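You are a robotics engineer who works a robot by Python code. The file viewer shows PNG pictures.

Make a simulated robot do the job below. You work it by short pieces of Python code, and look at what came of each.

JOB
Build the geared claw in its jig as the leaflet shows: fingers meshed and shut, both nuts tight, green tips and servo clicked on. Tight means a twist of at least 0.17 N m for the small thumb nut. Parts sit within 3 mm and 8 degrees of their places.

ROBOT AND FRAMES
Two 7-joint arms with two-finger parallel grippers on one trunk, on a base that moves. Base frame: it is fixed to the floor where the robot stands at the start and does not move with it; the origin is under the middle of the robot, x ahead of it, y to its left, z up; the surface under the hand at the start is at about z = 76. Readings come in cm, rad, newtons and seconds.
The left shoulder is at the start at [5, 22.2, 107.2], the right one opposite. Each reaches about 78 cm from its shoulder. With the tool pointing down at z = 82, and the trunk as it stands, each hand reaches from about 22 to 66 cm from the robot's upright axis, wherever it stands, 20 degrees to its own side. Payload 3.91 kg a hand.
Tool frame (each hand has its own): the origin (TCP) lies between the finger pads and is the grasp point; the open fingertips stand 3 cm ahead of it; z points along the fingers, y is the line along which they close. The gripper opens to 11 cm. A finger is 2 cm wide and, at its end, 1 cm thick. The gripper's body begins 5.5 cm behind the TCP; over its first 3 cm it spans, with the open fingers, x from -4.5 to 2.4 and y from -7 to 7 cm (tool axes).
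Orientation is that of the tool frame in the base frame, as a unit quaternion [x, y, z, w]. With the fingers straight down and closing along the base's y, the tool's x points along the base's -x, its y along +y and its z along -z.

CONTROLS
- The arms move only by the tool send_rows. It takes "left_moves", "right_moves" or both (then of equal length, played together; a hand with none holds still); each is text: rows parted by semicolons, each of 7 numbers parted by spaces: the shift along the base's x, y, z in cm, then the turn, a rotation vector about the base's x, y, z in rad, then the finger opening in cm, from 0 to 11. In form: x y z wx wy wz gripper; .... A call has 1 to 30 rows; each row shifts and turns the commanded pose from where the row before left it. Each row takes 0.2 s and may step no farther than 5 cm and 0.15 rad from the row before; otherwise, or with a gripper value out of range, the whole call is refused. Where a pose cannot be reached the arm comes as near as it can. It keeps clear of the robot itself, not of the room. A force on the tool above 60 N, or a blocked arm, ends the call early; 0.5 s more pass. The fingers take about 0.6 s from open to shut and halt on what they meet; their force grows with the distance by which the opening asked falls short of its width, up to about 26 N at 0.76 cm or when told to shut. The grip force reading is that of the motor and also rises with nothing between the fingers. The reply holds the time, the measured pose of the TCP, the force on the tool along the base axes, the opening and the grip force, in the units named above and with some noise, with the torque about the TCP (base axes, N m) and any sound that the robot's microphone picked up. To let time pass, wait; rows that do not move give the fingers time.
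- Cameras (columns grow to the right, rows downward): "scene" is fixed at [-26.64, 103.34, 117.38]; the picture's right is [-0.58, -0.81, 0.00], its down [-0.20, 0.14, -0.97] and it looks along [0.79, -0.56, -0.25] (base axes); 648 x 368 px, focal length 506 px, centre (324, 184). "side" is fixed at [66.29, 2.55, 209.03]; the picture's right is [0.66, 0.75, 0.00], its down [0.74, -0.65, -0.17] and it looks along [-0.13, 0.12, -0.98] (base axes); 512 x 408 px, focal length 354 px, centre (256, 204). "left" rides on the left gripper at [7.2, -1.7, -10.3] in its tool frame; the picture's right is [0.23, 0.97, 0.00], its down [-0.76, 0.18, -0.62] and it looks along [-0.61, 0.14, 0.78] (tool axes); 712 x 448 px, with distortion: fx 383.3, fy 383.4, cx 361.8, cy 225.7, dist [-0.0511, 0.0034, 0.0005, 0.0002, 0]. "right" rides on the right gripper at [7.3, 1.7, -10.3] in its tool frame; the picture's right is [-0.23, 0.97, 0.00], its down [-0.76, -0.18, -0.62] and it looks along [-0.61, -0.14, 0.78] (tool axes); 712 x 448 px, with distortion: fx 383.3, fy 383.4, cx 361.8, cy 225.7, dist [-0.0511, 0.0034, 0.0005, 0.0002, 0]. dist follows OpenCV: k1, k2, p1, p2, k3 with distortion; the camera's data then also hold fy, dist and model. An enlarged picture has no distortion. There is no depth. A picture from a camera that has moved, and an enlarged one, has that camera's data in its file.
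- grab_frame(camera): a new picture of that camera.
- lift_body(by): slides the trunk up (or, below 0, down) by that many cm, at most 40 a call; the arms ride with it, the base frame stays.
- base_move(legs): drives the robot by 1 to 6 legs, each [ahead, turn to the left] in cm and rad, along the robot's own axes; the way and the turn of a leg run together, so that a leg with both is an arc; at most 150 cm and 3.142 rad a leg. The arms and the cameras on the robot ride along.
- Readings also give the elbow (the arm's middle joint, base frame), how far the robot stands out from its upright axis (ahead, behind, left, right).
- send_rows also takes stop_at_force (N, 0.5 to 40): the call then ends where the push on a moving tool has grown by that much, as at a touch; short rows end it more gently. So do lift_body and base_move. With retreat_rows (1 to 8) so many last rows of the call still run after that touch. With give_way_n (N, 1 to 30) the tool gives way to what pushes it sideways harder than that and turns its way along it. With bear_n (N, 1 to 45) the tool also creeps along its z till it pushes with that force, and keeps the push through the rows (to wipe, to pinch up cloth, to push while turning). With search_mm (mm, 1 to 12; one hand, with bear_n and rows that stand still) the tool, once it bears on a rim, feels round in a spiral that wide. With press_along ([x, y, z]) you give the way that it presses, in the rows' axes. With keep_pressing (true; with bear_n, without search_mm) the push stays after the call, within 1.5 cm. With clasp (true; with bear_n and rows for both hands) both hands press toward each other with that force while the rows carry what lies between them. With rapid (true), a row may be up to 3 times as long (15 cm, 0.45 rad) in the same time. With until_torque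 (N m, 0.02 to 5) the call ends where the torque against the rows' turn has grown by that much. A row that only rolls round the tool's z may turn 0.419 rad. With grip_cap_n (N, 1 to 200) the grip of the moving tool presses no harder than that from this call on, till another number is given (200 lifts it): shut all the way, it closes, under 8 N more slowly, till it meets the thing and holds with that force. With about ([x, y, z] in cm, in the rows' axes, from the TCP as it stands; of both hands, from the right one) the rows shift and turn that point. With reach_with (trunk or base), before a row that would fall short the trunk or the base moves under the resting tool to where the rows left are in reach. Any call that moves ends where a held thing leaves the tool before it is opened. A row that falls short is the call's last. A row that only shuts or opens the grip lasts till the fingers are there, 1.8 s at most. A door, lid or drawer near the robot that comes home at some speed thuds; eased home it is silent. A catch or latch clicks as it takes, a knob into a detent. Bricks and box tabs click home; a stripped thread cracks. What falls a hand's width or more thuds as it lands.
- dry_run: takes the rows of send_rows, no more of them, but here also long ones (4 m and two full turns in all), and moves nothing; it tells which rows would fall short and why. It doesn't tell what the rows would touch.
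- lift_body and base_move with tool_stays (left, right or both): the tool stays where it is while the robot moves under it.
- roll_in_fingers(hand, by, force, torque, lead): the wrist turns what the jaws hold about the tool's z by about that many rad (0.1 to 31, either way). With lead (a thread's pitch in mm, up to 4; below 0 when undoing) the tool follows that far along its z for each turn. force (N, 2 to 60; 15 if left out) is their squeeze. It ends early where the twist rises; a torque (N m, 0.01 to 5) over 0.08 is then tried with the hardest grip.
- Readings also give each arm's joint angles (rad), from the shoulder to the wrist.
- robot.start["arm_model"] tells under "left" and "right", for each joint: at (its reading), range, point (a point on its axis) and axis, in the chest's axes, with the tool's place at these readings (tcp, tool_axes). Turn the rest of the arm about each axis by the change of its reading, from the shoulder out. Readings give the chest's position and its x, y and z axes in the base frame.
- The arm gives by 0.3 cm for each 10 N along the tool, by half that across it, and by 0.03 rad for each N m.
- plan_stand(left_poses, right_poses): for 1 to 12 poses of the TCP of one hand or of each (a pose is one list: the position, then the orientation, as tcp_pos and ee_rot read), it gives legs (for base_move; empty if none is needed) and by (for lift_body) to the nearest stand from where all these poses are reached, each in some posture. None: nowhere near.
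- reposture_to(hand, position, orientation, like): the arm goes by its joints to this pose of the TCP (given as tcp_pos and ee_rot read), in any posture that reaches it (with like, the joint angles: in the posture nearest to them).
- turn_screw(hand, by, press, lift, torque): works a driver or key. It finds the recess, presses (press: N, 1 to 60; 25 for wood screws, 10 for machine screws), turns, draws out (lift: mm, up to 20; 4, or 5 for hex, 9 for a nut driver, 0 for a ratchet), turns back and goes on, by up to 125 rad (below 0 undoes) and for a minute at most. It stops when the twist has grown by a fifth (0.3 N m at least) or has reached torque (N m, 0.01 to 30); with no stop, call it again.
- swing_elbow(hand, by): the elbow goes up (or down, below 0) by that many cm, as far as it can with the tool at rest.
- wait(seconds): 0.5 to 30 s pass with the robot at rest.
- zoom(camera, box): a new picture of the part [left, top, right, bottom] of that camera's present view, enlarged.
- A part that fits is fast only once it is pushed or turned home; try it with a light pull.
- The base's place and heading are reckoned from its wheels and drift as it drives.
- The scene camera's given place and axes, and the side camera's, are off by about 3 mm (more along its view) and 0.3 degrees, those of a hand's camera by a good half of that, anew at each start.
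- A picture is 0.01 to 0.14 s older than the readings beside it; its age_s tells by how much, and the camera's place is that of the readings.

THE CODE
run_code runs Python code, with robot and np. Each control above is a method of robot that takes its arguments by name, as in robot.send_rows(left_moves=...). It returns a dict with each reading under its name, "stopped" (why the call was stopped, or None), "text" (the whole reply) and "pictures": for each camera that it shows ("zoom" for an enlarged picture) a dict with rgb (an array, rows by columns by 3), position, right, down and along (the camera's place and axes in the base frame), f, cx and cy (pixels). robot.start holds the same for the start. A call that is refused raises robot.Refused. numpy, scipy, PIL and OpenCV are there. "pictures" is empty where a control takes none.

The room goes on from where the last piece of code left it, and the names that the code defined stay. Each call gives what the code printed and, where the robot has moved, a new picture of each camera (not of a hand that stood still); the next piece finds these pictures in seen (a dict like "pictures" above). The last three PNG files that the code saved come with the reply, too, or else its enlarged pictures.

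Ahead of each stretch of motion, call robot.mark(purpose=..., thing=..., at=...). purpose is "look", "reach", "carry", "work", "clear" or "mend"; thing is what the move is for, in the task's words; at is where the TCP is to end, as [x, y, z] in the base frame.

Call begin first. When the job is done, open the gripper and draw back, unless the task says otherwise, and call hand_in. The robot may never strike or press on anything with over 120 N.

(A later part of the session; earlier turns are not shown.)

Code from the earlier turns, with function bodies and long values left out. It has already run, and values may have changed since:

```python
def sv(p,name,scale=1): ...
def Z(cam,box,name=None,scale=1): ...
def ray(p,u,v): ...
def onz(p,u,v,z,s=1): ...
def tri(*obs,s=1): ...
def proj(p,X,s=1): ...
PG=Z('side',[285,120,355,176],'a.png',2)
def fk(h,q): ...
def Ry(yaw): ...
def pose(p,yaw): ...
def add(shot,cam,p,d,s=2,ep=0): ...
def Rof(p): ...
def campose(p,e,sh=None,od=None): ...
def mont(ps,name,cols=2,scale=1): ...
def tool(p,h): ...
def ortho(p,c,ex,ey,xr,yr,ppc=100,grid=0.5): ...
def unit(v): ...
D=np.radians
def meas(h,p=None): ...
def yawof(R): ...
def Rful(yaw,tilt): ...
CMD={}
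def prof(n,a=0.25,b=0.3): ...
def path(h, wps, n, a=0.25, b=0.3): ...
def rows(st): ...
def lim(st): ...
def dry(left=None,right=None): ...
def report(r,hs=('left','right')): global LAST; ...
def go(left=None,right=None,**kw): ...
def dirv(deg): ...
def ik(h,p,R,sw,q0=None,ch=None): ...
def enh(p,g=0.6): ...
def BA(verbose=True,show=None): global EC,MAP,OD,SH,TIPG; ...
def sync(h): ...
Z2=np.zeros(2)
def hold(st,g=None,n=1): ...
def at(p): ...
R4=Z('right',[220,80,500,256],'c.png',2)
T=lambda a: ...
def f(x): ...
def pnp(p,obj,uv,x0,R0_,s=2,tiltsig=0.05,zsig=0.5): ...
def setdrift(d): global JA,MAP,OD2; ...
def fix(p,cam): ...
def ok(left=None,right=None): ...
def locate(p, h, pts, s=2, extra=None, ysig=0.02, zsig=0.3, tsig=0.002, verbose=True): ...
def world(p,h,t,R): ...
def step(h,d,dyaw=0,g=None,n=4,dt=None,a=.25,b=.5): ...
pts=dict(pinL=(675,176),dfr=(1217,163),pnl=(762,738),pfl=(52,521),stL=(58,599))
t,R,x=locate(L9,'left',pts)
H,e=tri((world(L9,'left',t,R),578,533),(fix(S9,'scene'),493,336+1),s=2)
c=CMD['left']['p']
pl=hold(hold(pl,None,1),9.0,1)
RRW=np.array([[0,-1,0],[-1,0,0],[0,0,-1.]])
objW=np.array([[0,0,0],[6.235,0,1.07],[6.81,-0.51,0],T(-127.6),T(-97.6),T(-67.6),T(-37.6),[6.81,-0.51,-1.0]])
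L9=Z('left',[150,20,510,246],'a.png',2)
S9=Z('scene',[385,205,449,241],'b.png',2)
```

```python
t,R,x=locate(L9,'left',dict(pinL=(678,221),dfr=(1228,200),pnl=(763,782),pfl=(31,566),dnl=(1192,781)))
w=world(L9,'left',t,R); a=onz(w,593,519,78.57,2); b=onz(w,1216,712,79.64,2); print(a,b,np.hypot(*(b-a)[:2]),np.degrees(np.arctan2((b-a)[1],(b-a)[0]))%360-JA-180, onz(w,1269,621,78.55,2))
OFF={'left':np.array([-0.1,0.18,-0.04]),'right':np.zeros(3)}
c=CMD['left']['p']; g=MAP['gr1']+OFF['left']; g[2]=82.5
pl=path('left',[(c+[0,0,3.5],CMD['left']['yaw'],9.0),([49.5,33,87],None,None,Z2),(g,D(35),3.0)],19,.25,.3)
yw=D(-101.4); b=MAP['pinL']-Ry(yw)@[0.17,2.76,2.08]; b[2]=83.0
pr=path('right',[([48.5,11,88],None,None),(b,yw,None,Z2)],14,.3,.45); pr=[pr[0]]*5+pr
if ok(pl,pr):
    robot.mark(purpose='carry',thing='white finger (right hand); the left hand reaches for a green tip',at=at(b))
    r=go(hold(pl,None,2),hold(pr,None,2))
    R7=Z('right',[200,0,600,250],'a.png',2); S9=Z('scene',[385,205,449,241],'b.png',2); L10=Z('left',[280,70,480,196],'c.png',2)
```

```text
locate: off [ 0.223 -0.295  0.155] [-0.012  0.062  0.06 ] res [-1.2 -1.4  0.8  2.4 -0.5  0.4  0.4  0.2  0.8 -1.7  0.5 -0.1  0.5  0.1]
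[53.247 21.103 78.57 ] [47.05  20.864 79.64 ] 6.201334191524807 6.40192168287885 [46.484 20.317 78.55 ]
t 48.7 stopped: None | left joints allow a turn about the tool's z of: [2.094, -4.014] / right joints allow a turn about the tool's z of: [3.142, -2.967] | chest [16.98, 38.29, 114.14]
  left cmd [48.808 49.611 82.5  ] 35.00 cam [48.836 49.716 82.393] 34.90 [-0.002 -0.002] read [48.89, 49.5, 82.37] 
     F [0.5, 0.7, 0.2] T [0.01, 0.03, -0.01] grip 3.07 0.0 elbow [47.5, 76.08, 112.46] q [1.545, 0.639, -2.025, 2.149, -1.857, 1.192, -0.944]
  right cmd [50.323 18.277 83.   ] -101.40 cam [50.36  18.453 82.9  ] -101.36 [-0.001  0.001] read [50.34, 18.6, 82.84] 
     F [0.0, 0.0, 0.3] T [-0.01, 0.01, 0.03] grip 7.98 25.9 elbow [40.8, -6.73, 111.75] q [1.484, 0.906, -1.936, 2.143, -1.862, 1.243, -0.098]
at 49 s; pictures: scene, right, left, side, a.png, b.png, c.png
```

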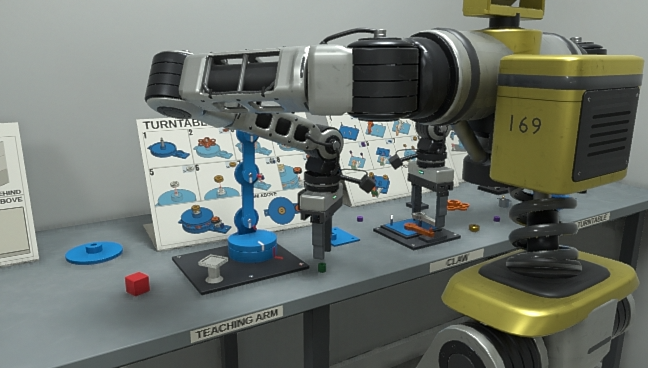

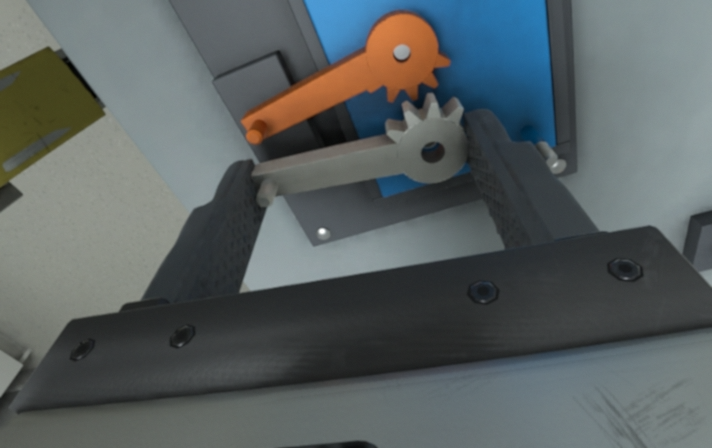

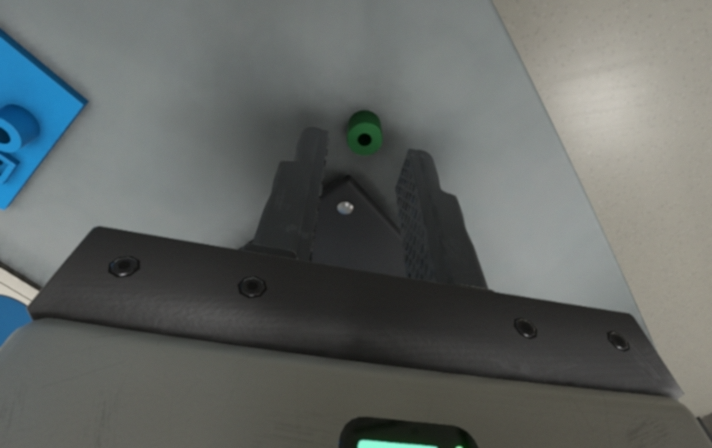

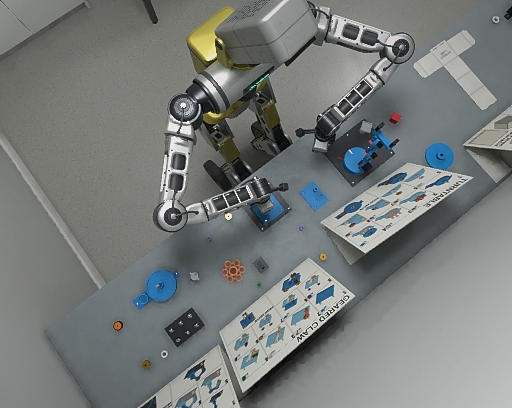

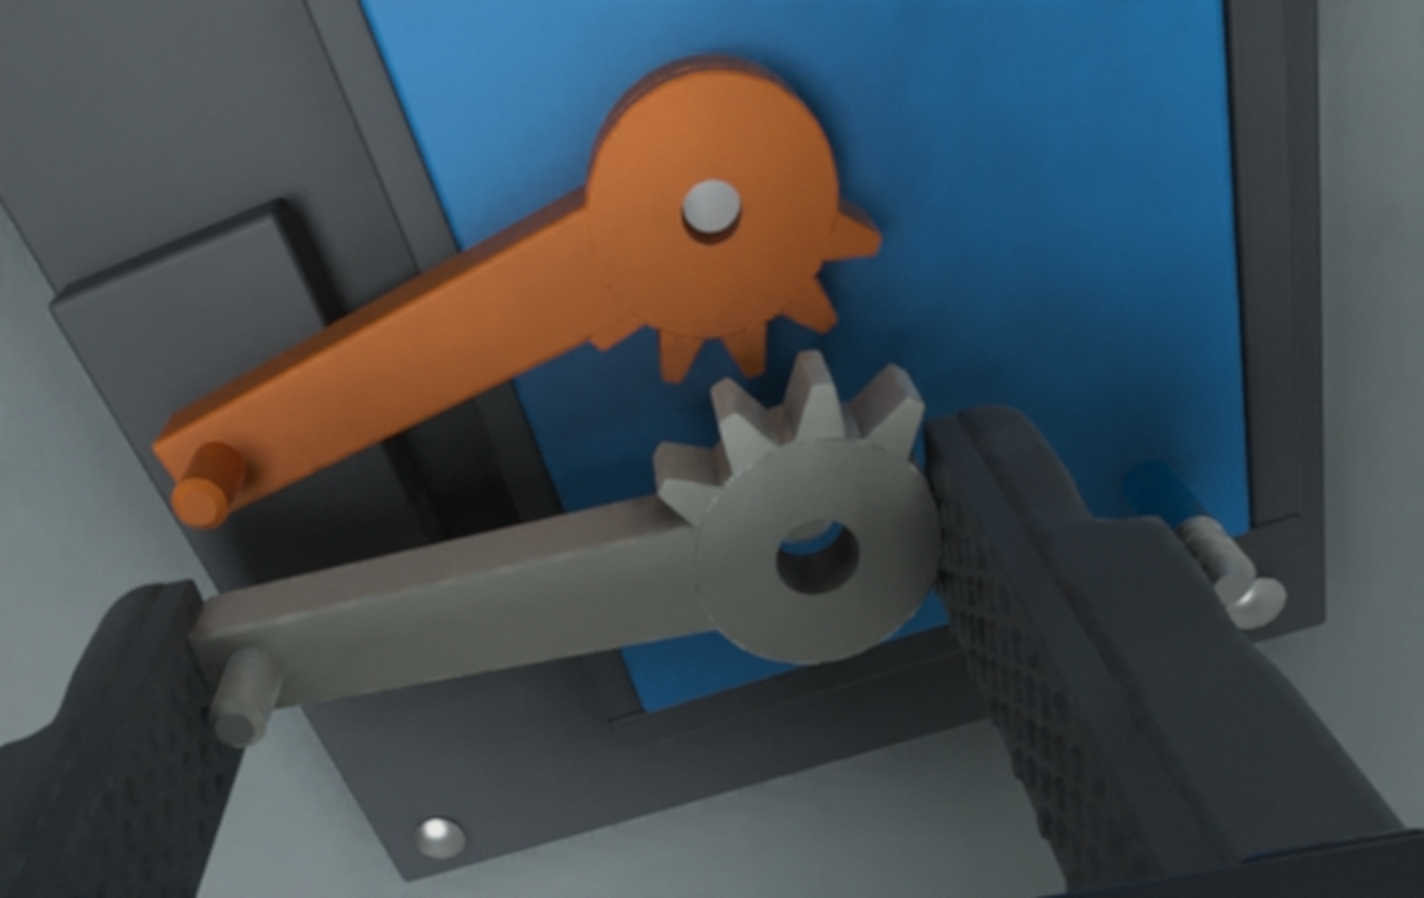

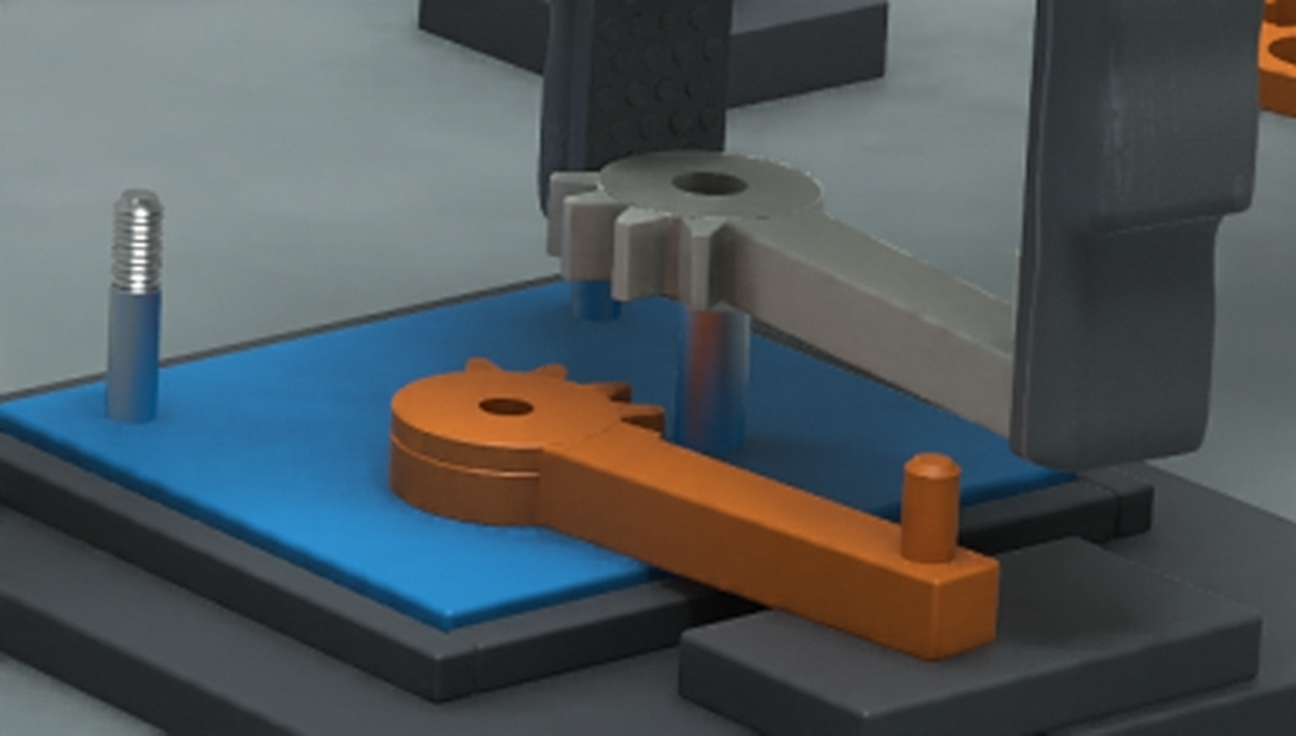

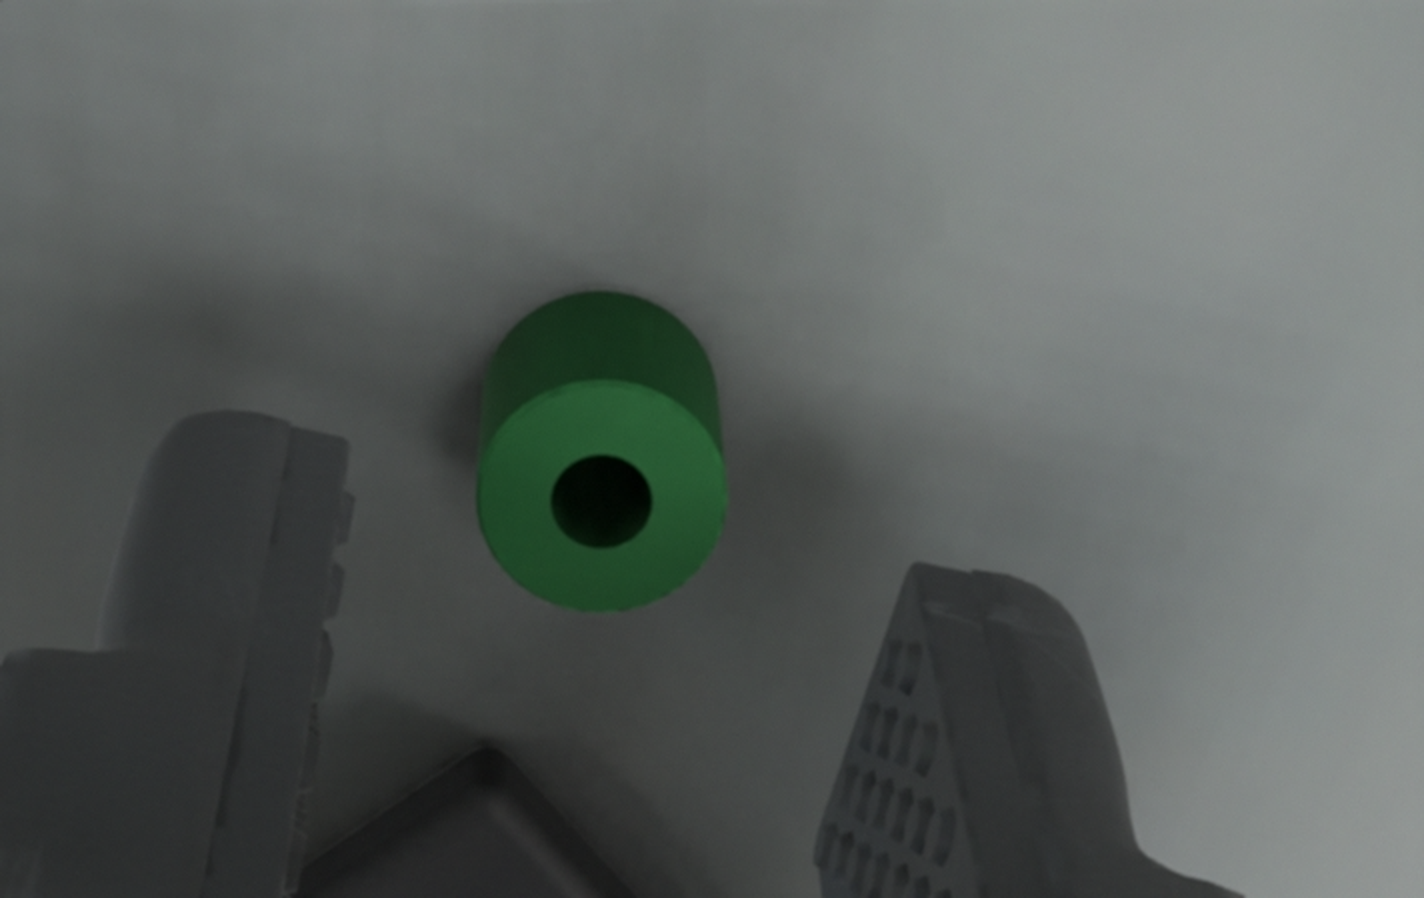

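```python
pts=dict(pnr=(646,713),pfr=(1249,529),jnr=(406,882),jfr=(1325,622),dnl=(51,305),dfl=(276,213),stR=(1237,576))
t,R,x=locate(R7,'right',{k:v for k,v in pts.items() if k in MAP})
w=world(R7,'right',t,R); sc=fix(S9,'scene')
H,e=tri((w,818,556),(sc,710,183),s=2); print('white hole',H,e,'in tool',R.T@(H-t),'to pin',MAP['pinL']-H, np.degrees(yawof(R)),t)
a,e1=tri((w,711,212),(sc,506,407),s=2); b,e2=tri((w,198,506),(sc,933,460),s=2); print('orange',a,b,e1,e2,np.hypot(*(b-a)[:2]),np.degrees(np.arctan2((b-a)[1],(b-a)[0]))%360-JA-180)
P=onz(w,234,729,H[2]+1.07,2); print('white peg',P,np.hypot(*(P-H)[:2]),np.degrees(np.arctan2((P-H)[1],(P-H)[0]))%360-JA-180)
print(proj(sc,[MAP['pinL'],MAP['stL']],2),'obs (714,293) (138,194)')
gt=onz(tool(L10,'left'),602,501,82.42-77.5,2); print('green in tool',gt,'dia',np.linalg.norm(onz(tool(L10,'left'),477,496,4.92,2)-onz(tool(L10,'left'),728,496,4.92,2)),'bore',np.linalg.norm(onz(tool(L10,'left'),551,501,4.92,2)-onz(tool(L10,'left'),653,501,4.92,2)),onz(fix(L10,'left'),602,501,77.47,2))
```

```text
locate: off [-0.074 -0.045 -0.06 ] [ 0.227 -0.354  0.01 ] res [ 2.3 -3.3  1.6 -2.8  0.7 -0.   0.7 -0.1 -2.3 -0.4 -2.   5.5 -0.2  2.  -3.1  0. ]
white hole [53.051 18.036 80.758] [0.0007700543959429532, 0.000770054395955349] in tool [0.168 2.777 2.094] to pin [ 0.012 -0.139 -1.372] -101.34756468295689 [50.286 18.408 82.84 ]
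orange [53.201 21.081 78.586] [46.979 20.859 79.687] [0.006837417176175537, 0.006837417176179493] [0.0009842428275698741, 0.0009842428275599838] 6.225370238625182 6.228941676318499
white peg [46.891 19.241 81.828] 6.276751350742299 -6.869579343793362
[[711.404 293.015]
 [135.418 193.505]] obs (714,293) (138,194)
green in tool [0.055 0.04  4.92 ] dia 1.5897100342956056 bore 0.6468317759780804 [48.762 49.711 77.47 ]
at 49 s; pictures: none, as the robot has not moved
```

```python
def down(h,dxy,dz,dyaw=0,stepz=0.22,pre=0.1):
    c=CMD[h]; s1=dict(c,p=c['p']+[dxy[0],dxy[1],-pre],yaw=c['yaw']+D(dyaw)); n=int(np.ceil((dz-pre)/stepz))
    return [c,s1]+[dict(s1,p=s1['p']-[0,0,(dz-pre)*k/n]) for k in range(1,n+1)]
pr=hold(down('right',[-0.04,-0.06],2.15,0.25),None,1)
robot.mark(purpose='carry',thing='white finger',at=at(pr[-1]['p']))
r=go(None,pr,stop_at_force=5)
R7=Z('right',[200,0,600,250],'a.png',2); S9=Z('scene',[385,205,449,241],'b.png',2)
```

```text
t 51.2 stopped: None | right joints allow a turn about the tool's z of: [3.142, -2.967] | chest [16.99, 38.29, 114.14]
  right cmd [50.283 18.217 80.85 ] -101.15 cam [50.338 18.329 80.837] -101.41 [-0.    -0.001] read [50.26, 18.33, 80.75] 
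     F [1.5, -0.9, -0.6] T [0.0, -0.02, -0.01] grip 7.98 25.6 elbow [40.83, -6.56, 110.52] q [1.436, 0.897, -1.955, 2.117, -1.916, 1.206, -0.093]
at 51 s; pictures: scene, right, side, a.png, b.png
```

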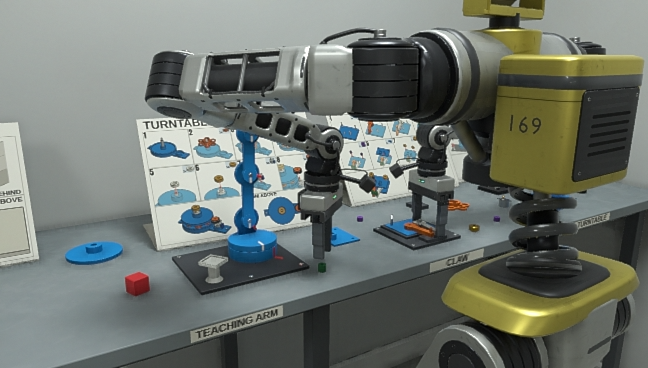

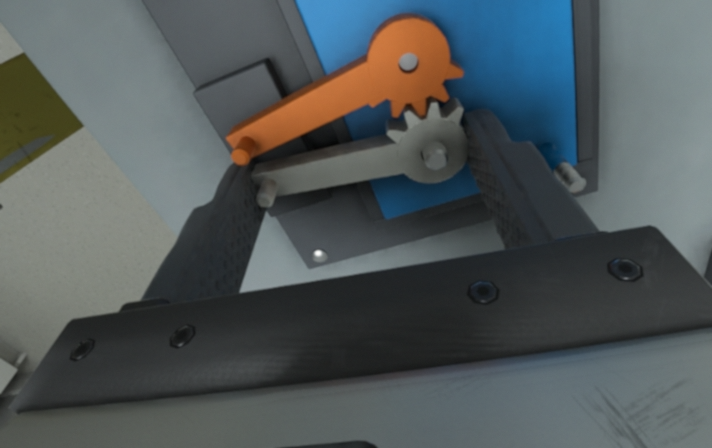

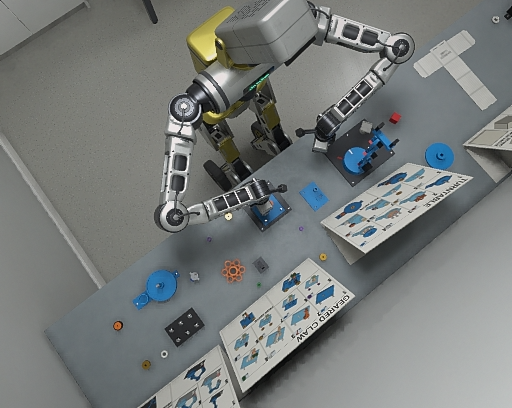

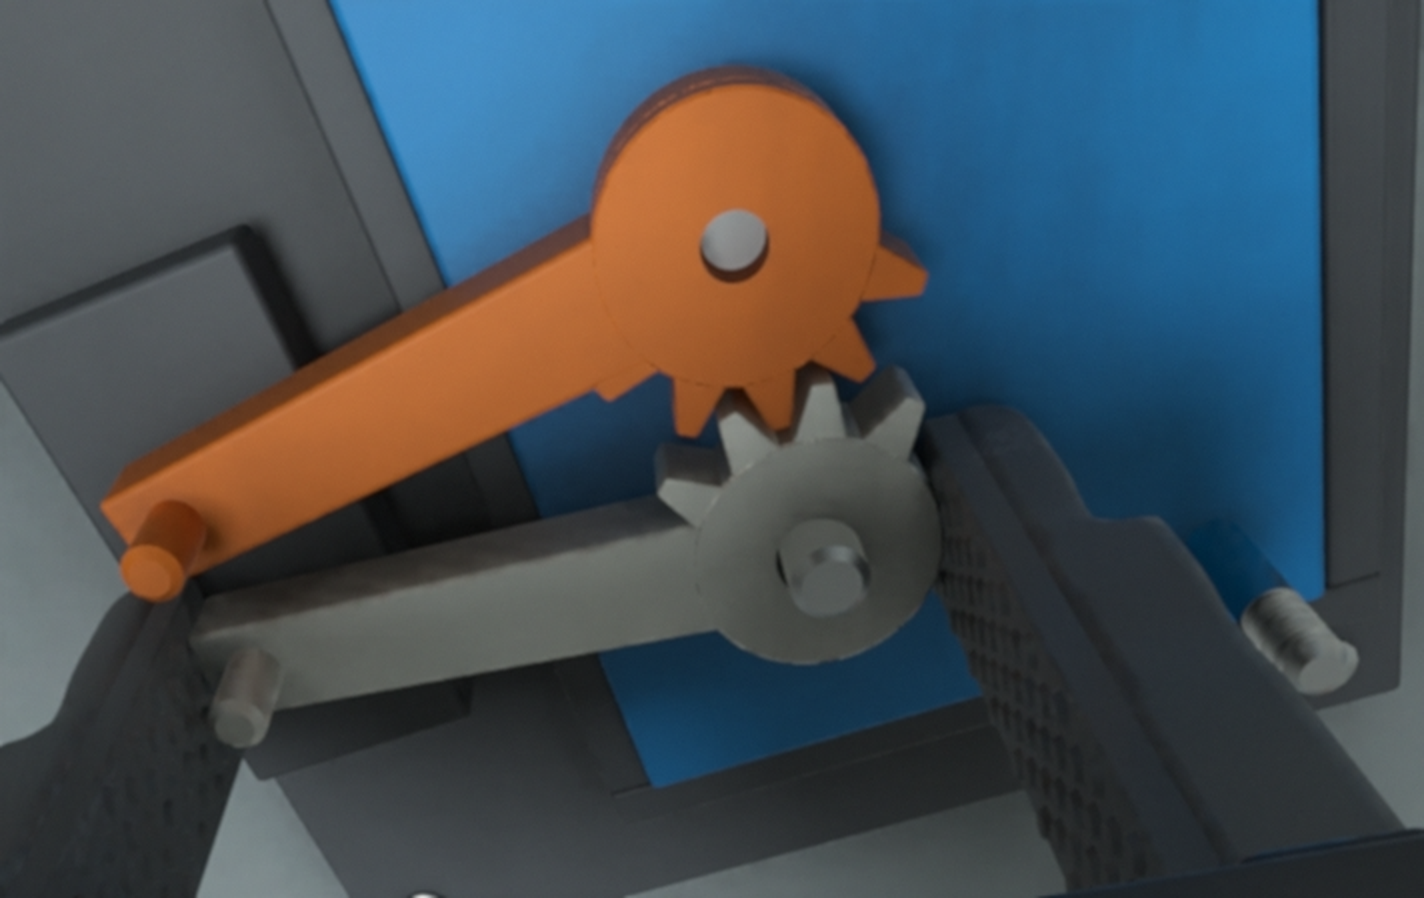

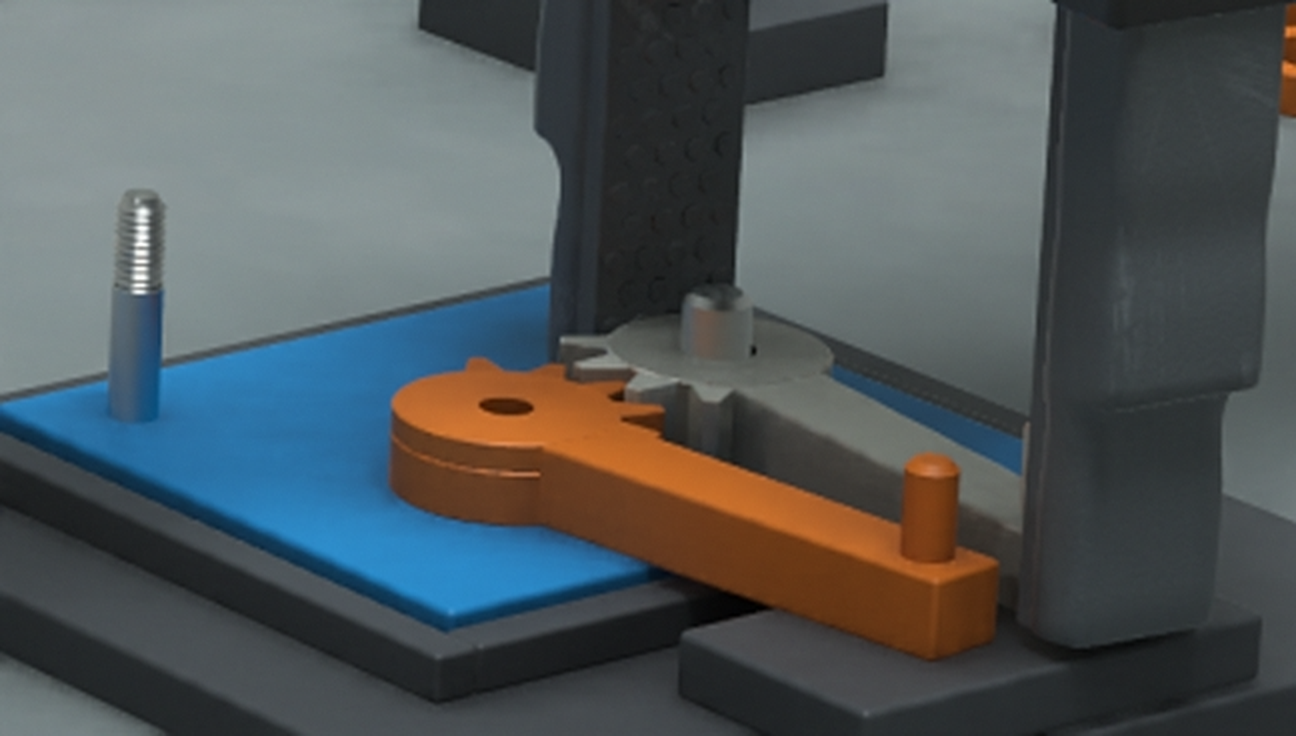

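```python
def chain(h,*fs):
    c0=CMD[h]; st=[c0]
    for f in fs:
        CMD[h]=st[-1]; st=st+f()[1:]
    CMD[h]=c0; return st
def pad(a,b):
    n=max(len(a),len(b)); return a+[a[-1]]*(n-len(a)),b+[b[-1]]*(n-len(b))
pr=hold(step('right',[0,0,-0.08],n=1),9.0,1)
robot.mark(purpose='clear',thing='white finger',at=at(pr[-1]['p']))
r=go(None,pr)
c=CMD['right']['p']; g=MAP['gr2'].copy(); g[2]=82.5
pr=path('right',[(c+[0,0,3.5],CMD['right']['yaw'],9.0),([62,8,87],None,4.5),(g,D(-94),3.0)],15,.25,.4)
pl=path('left',[([48.75,49.66,79.42],None,2.4)],7)
pl,pr=pad(pl,hold(pr,None,1))
if ok(pl,pr):
    robot.mark(purpose='reach',thing='green tips',at=at(g))
    r=go(pl,pr)
    R8=Z('right',[250,70,450,196],'a.png',2); P8=Z('side',[235,180,291,225],'b.png',2); L10=Z('left',[280,100,480,226],'c.png',2)
```

```text
t 51.9 stopped: None | right joints allow a turn about the tool's z of: [3.142, -2.967] | chest [16.98, 38.29, 114.14]
  right cmd [50.283 18.217 80.77 ] -101.15 cam [50.262 18.311 80.795] -101.32 [0.    0.001] read [49.96, 18.3, 80.74] 
     F [-0.3, 0.2, 0.0] T [0.01, 0.01, -0.01] grip 9.0 0.0 elbow [40.47, -6.79, 110.59] q [1.436, 0.901, -1.957, 2.119, -1.918, 1.206, -0.093]
t 55.3 stopped: None | left joints allow a turn about the tool's z of: [2.269, -4.538] / right joints allow a turn about the tool's z of: [4.363, -1.571] | chest [16.95, 38.17, 114.12]
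  left cmd [48.75 49.66 79.42] 35.00 cam [48.82  49.625 79.439] 34.90 [-0.002 -0.002] read [48.88, 49.53, 79.37] 
     F [-0.3, -0.1, -0.1] T [0.0, -0.04, -0.01] grip 2.45 0.0 elbow [47.92, 75.52, 111.18] q [1.491, 0.611, -2.075, 2.094, -1.925, 1.136, -0.932]
  right cmd [72.54  -1.899 82.5  ] -94.00 cam [72.612 -1.899 82.328] -93.97 [0.002 0.002] read [72.52, -1.63, 82.41] 
     F [-0.4, -0.4, -0.2] T [0.0, 0.0, -0.01] grip 3.0 0.0 elbow [45.02, -1.73, 109.85] q [1.412, 0.684, -1.785, 0.791, -1.433, 1.26, -1.422]
at 55 s; pictures: scene, right, left, side, a.png, b.png, c.png
```

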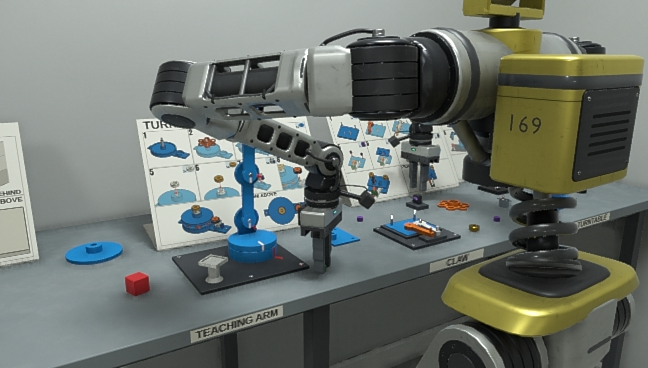

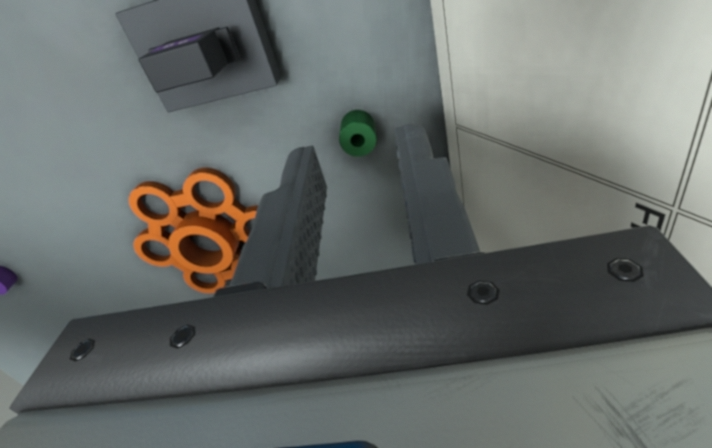

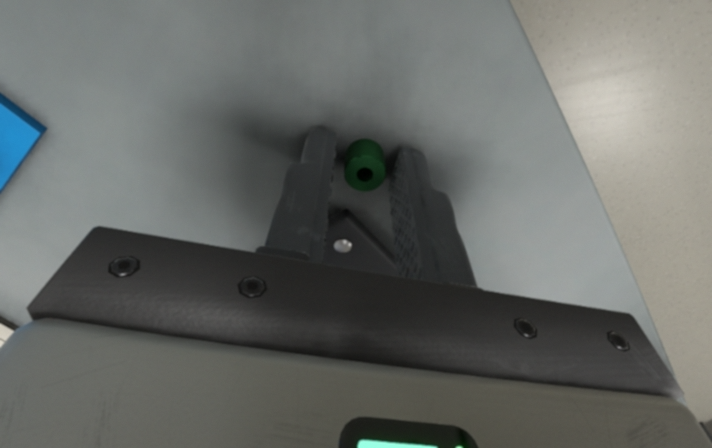

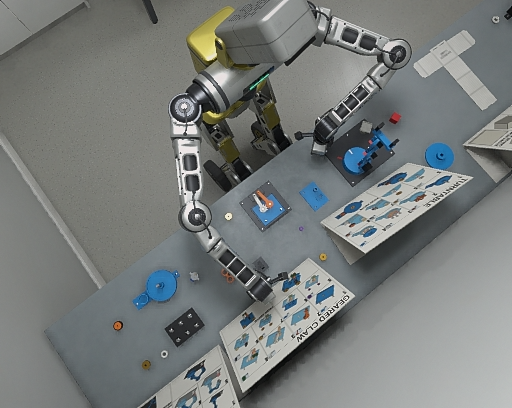

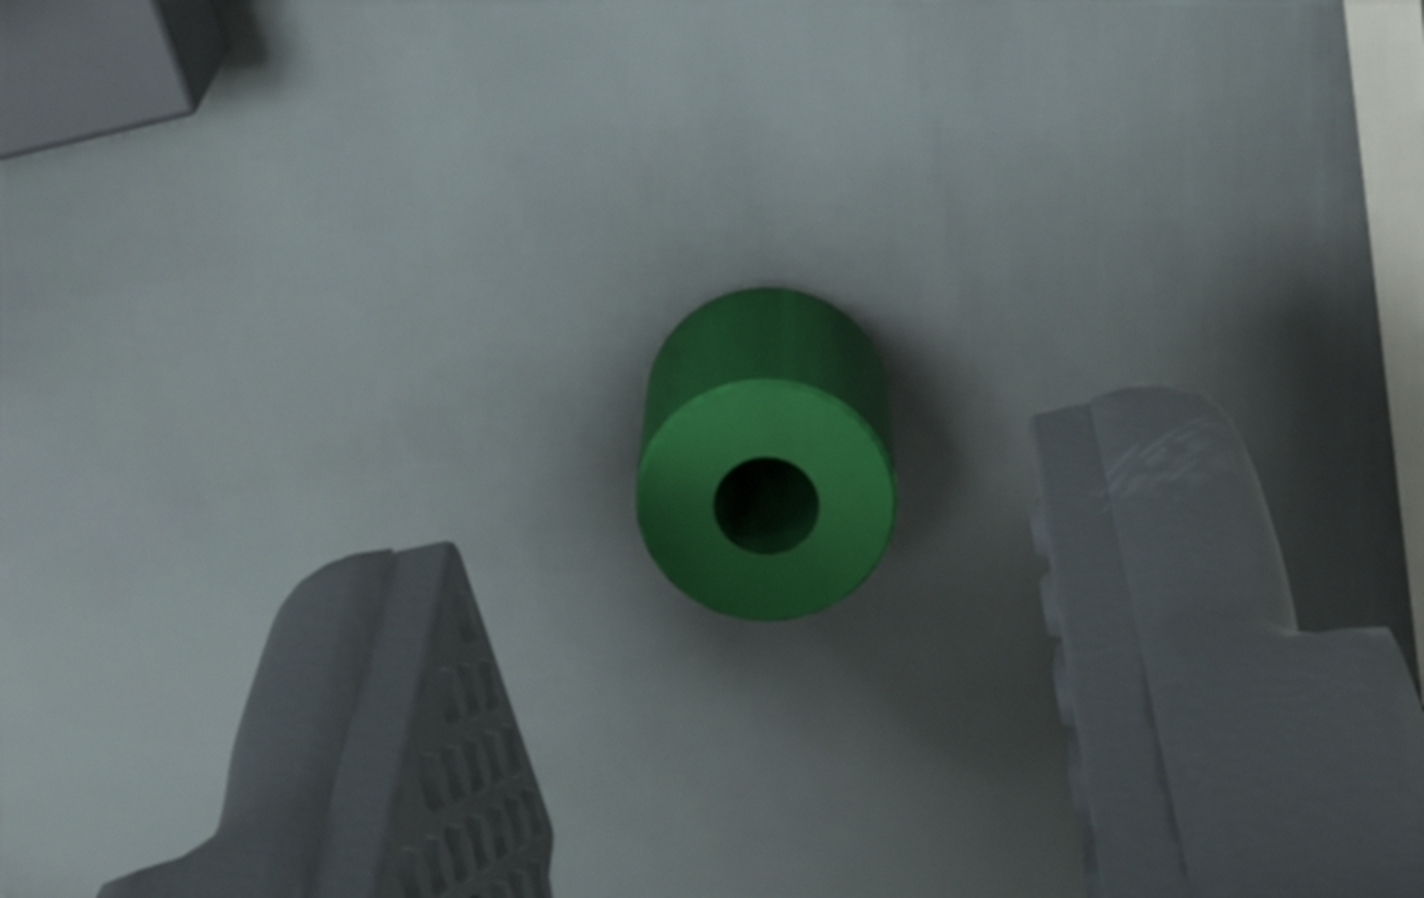

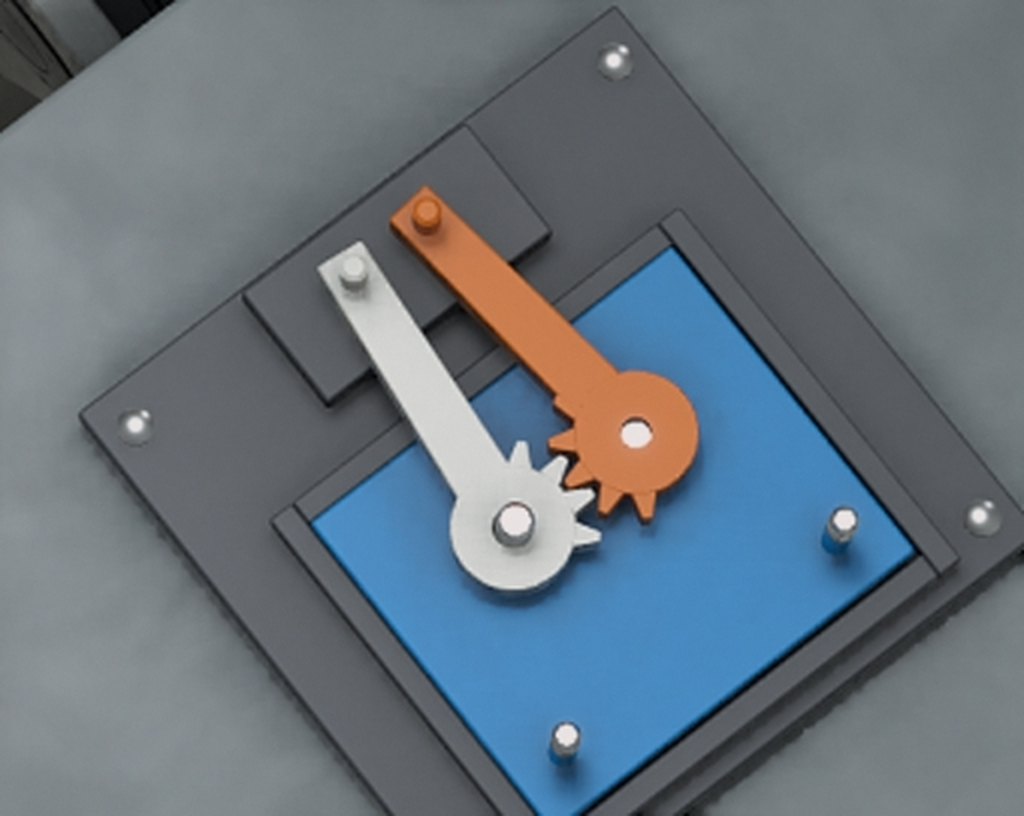

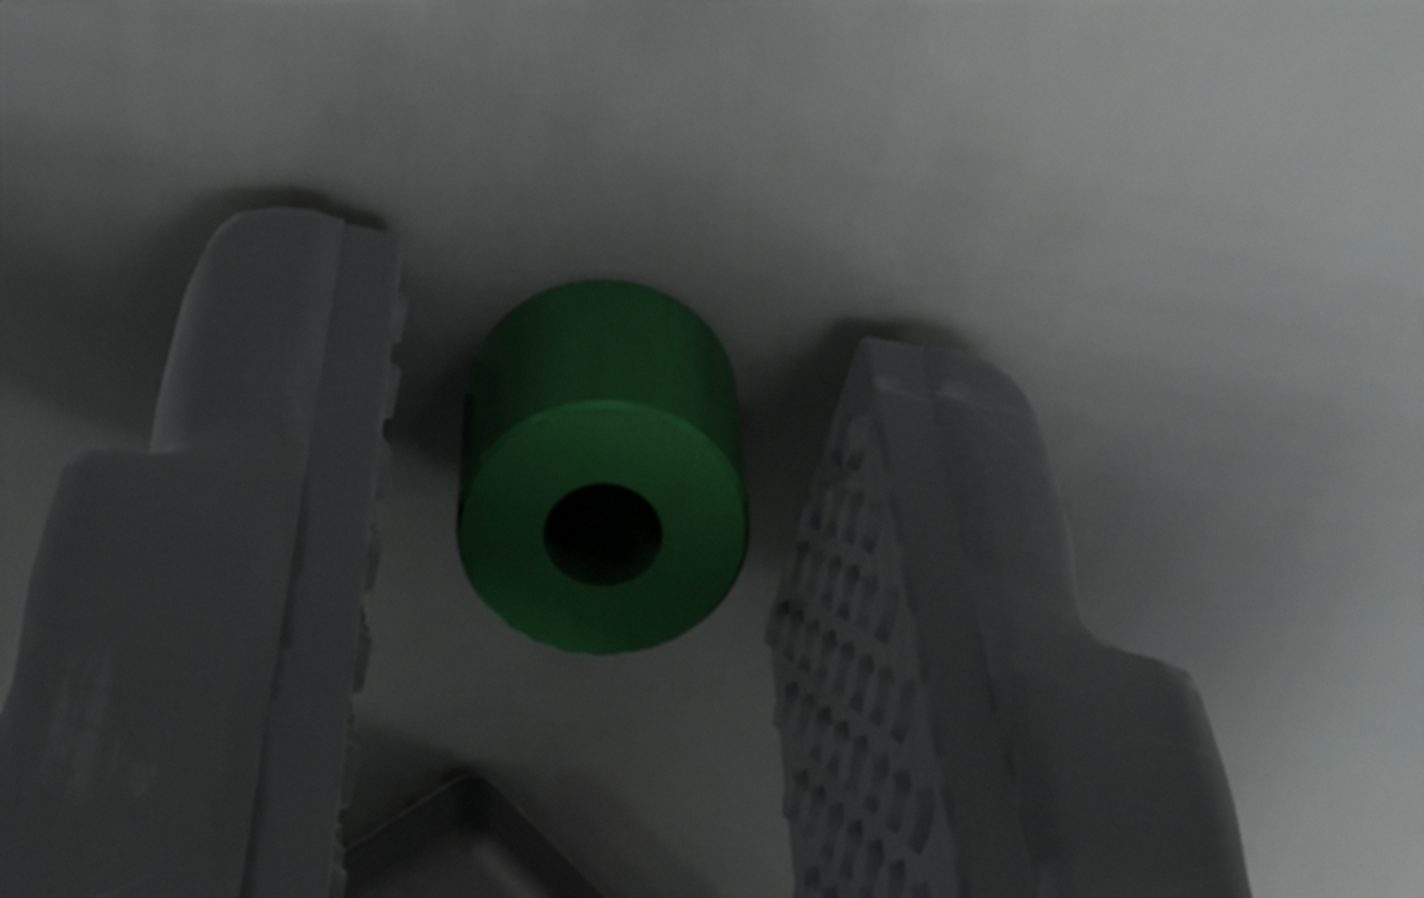

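```python
RSV=Z('right',[100,0,300,126],'c.png',2)
p=fix(P8,'side'); PEGO=onz(p,427,212,79.66,2); PEGW=onz(p,353,269,79.66,2); print(PEGO,PEGW,np.linalg.norm(PEGO-PEGW))
for n,uv in dict(pinL=(516,523),stL=(844,521),stR=(566,737)).items(): print(n,onz(p,*uv,MAP[n][2],2)-MAP[n])
g=onz(fix(R8,'right'),767,506,77.5,2); print('green2',g); GL=onz(tool(L10,'left'),603,534,1.9,2); print('green1 in tool',GL)
yw=D(92.2); a=PEGO+OFF['left']-Ry(yw)@[GL[0],0,0]; a[2]=79.66+0.4+3.4
pl=hold([CMD['left']],0,1)
robot.mark(purpose='reach',thing='green tip',at=at(CMD['left']['p']))
r=go(pl,grip_cap_n=14)
c=CMD['left']['p']
pl=hold(path('left',[(c+[0,-0.3,2.5],None,None),([47.5,33,86],None,None),(a,yw,None)],16,.3,.5),None,2)
pr=path('right',[([g[0]-0.03,g[1],79.45],None,2.4)],7)
pl,pr=pad(pl,pr)
if ok(pl,pr) and 1.4<r['left_grip_width']<1.7:
    robot.mark(purpose='carry',thing='green tip',at=at(a))
    r=go(pl,pr,grip_cap_n=14)
    L11=Z('left',[150,20,510,246],'a.png',2); S9=Z('scene',[395,205,459,241],'b.png',2)
```

```text
[47.045 20.818 79.66 ] [46.914 18.878 79.66 ] 1.9444359802827795
pinL [ 0.004 -0.061  0.   ]
stL [-0.025 -0.057  0.   ]
stR [-0.015 -0.068  0.   ]
green2 [72.525 -1.936 77.5  ]
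green1 in tool [0.068 0.021 1.9  ]
t 56.1 stopped: None | left joints allow a turn about the tool's z of: [2.269, -4.538] | chest [16.95, 38.17, 114.12]
  left cmd [48.75 49.66 79.42] 35.00 cam [48.819 49.623 79.438] 34.89 [-0.002 -0.002] read [48.88, 49.53, 79.37] 
     F [0.3, -0.1, -0.1] T [0.01, 0.01, -0.01] grip 1.54 11.9 elbow [47.92, 75.52, 111.18] q [1.491, 0.611, -2.075, 2.094, -1.925, 1.136, -0.932]
t 59.8 stopped: None | left joints allow a turn about the tool's z of: [3.142, -2.793] / right joints allow a turn about the tool's z of: [4.538, -1.571] | chest [16.95, 38.18, 114.09]
  left cmd [46.943 21.065 83.46 ] 92.20 cam [46.968 21.073 83.473] 91.77 [-0.007 -0.   ] read [47.24, 20.89, 83.56] 
     F [0.7, 0.7, -0.5] T [0.0, 0.0, 0.01] grip 1.53 12.8 elbow [49.4, 48.8, 108.7] q [1.395, -0.305, -1.803, 1.356, -1.695, 1.363, 0.176]
  right cmd [72.495 -1.936 79.45 ] -94.00 cam [72.306 -1.777 79.459] -94.13 [0.001 0.001] read [72.32, -1.65, 79.23] 
     F [0.6, 0.0, -0.4] T [0.03, 0.0, -0.01] grip 2.39 0.1 elbow [45.24, -1.14, 108.3] q [1.349, 0.654, -1.78, 0.733, -1.429, 1.21, -1.447]
at 60 s; pictures: scene, right, left, side, c.png, a.png, b.png
```

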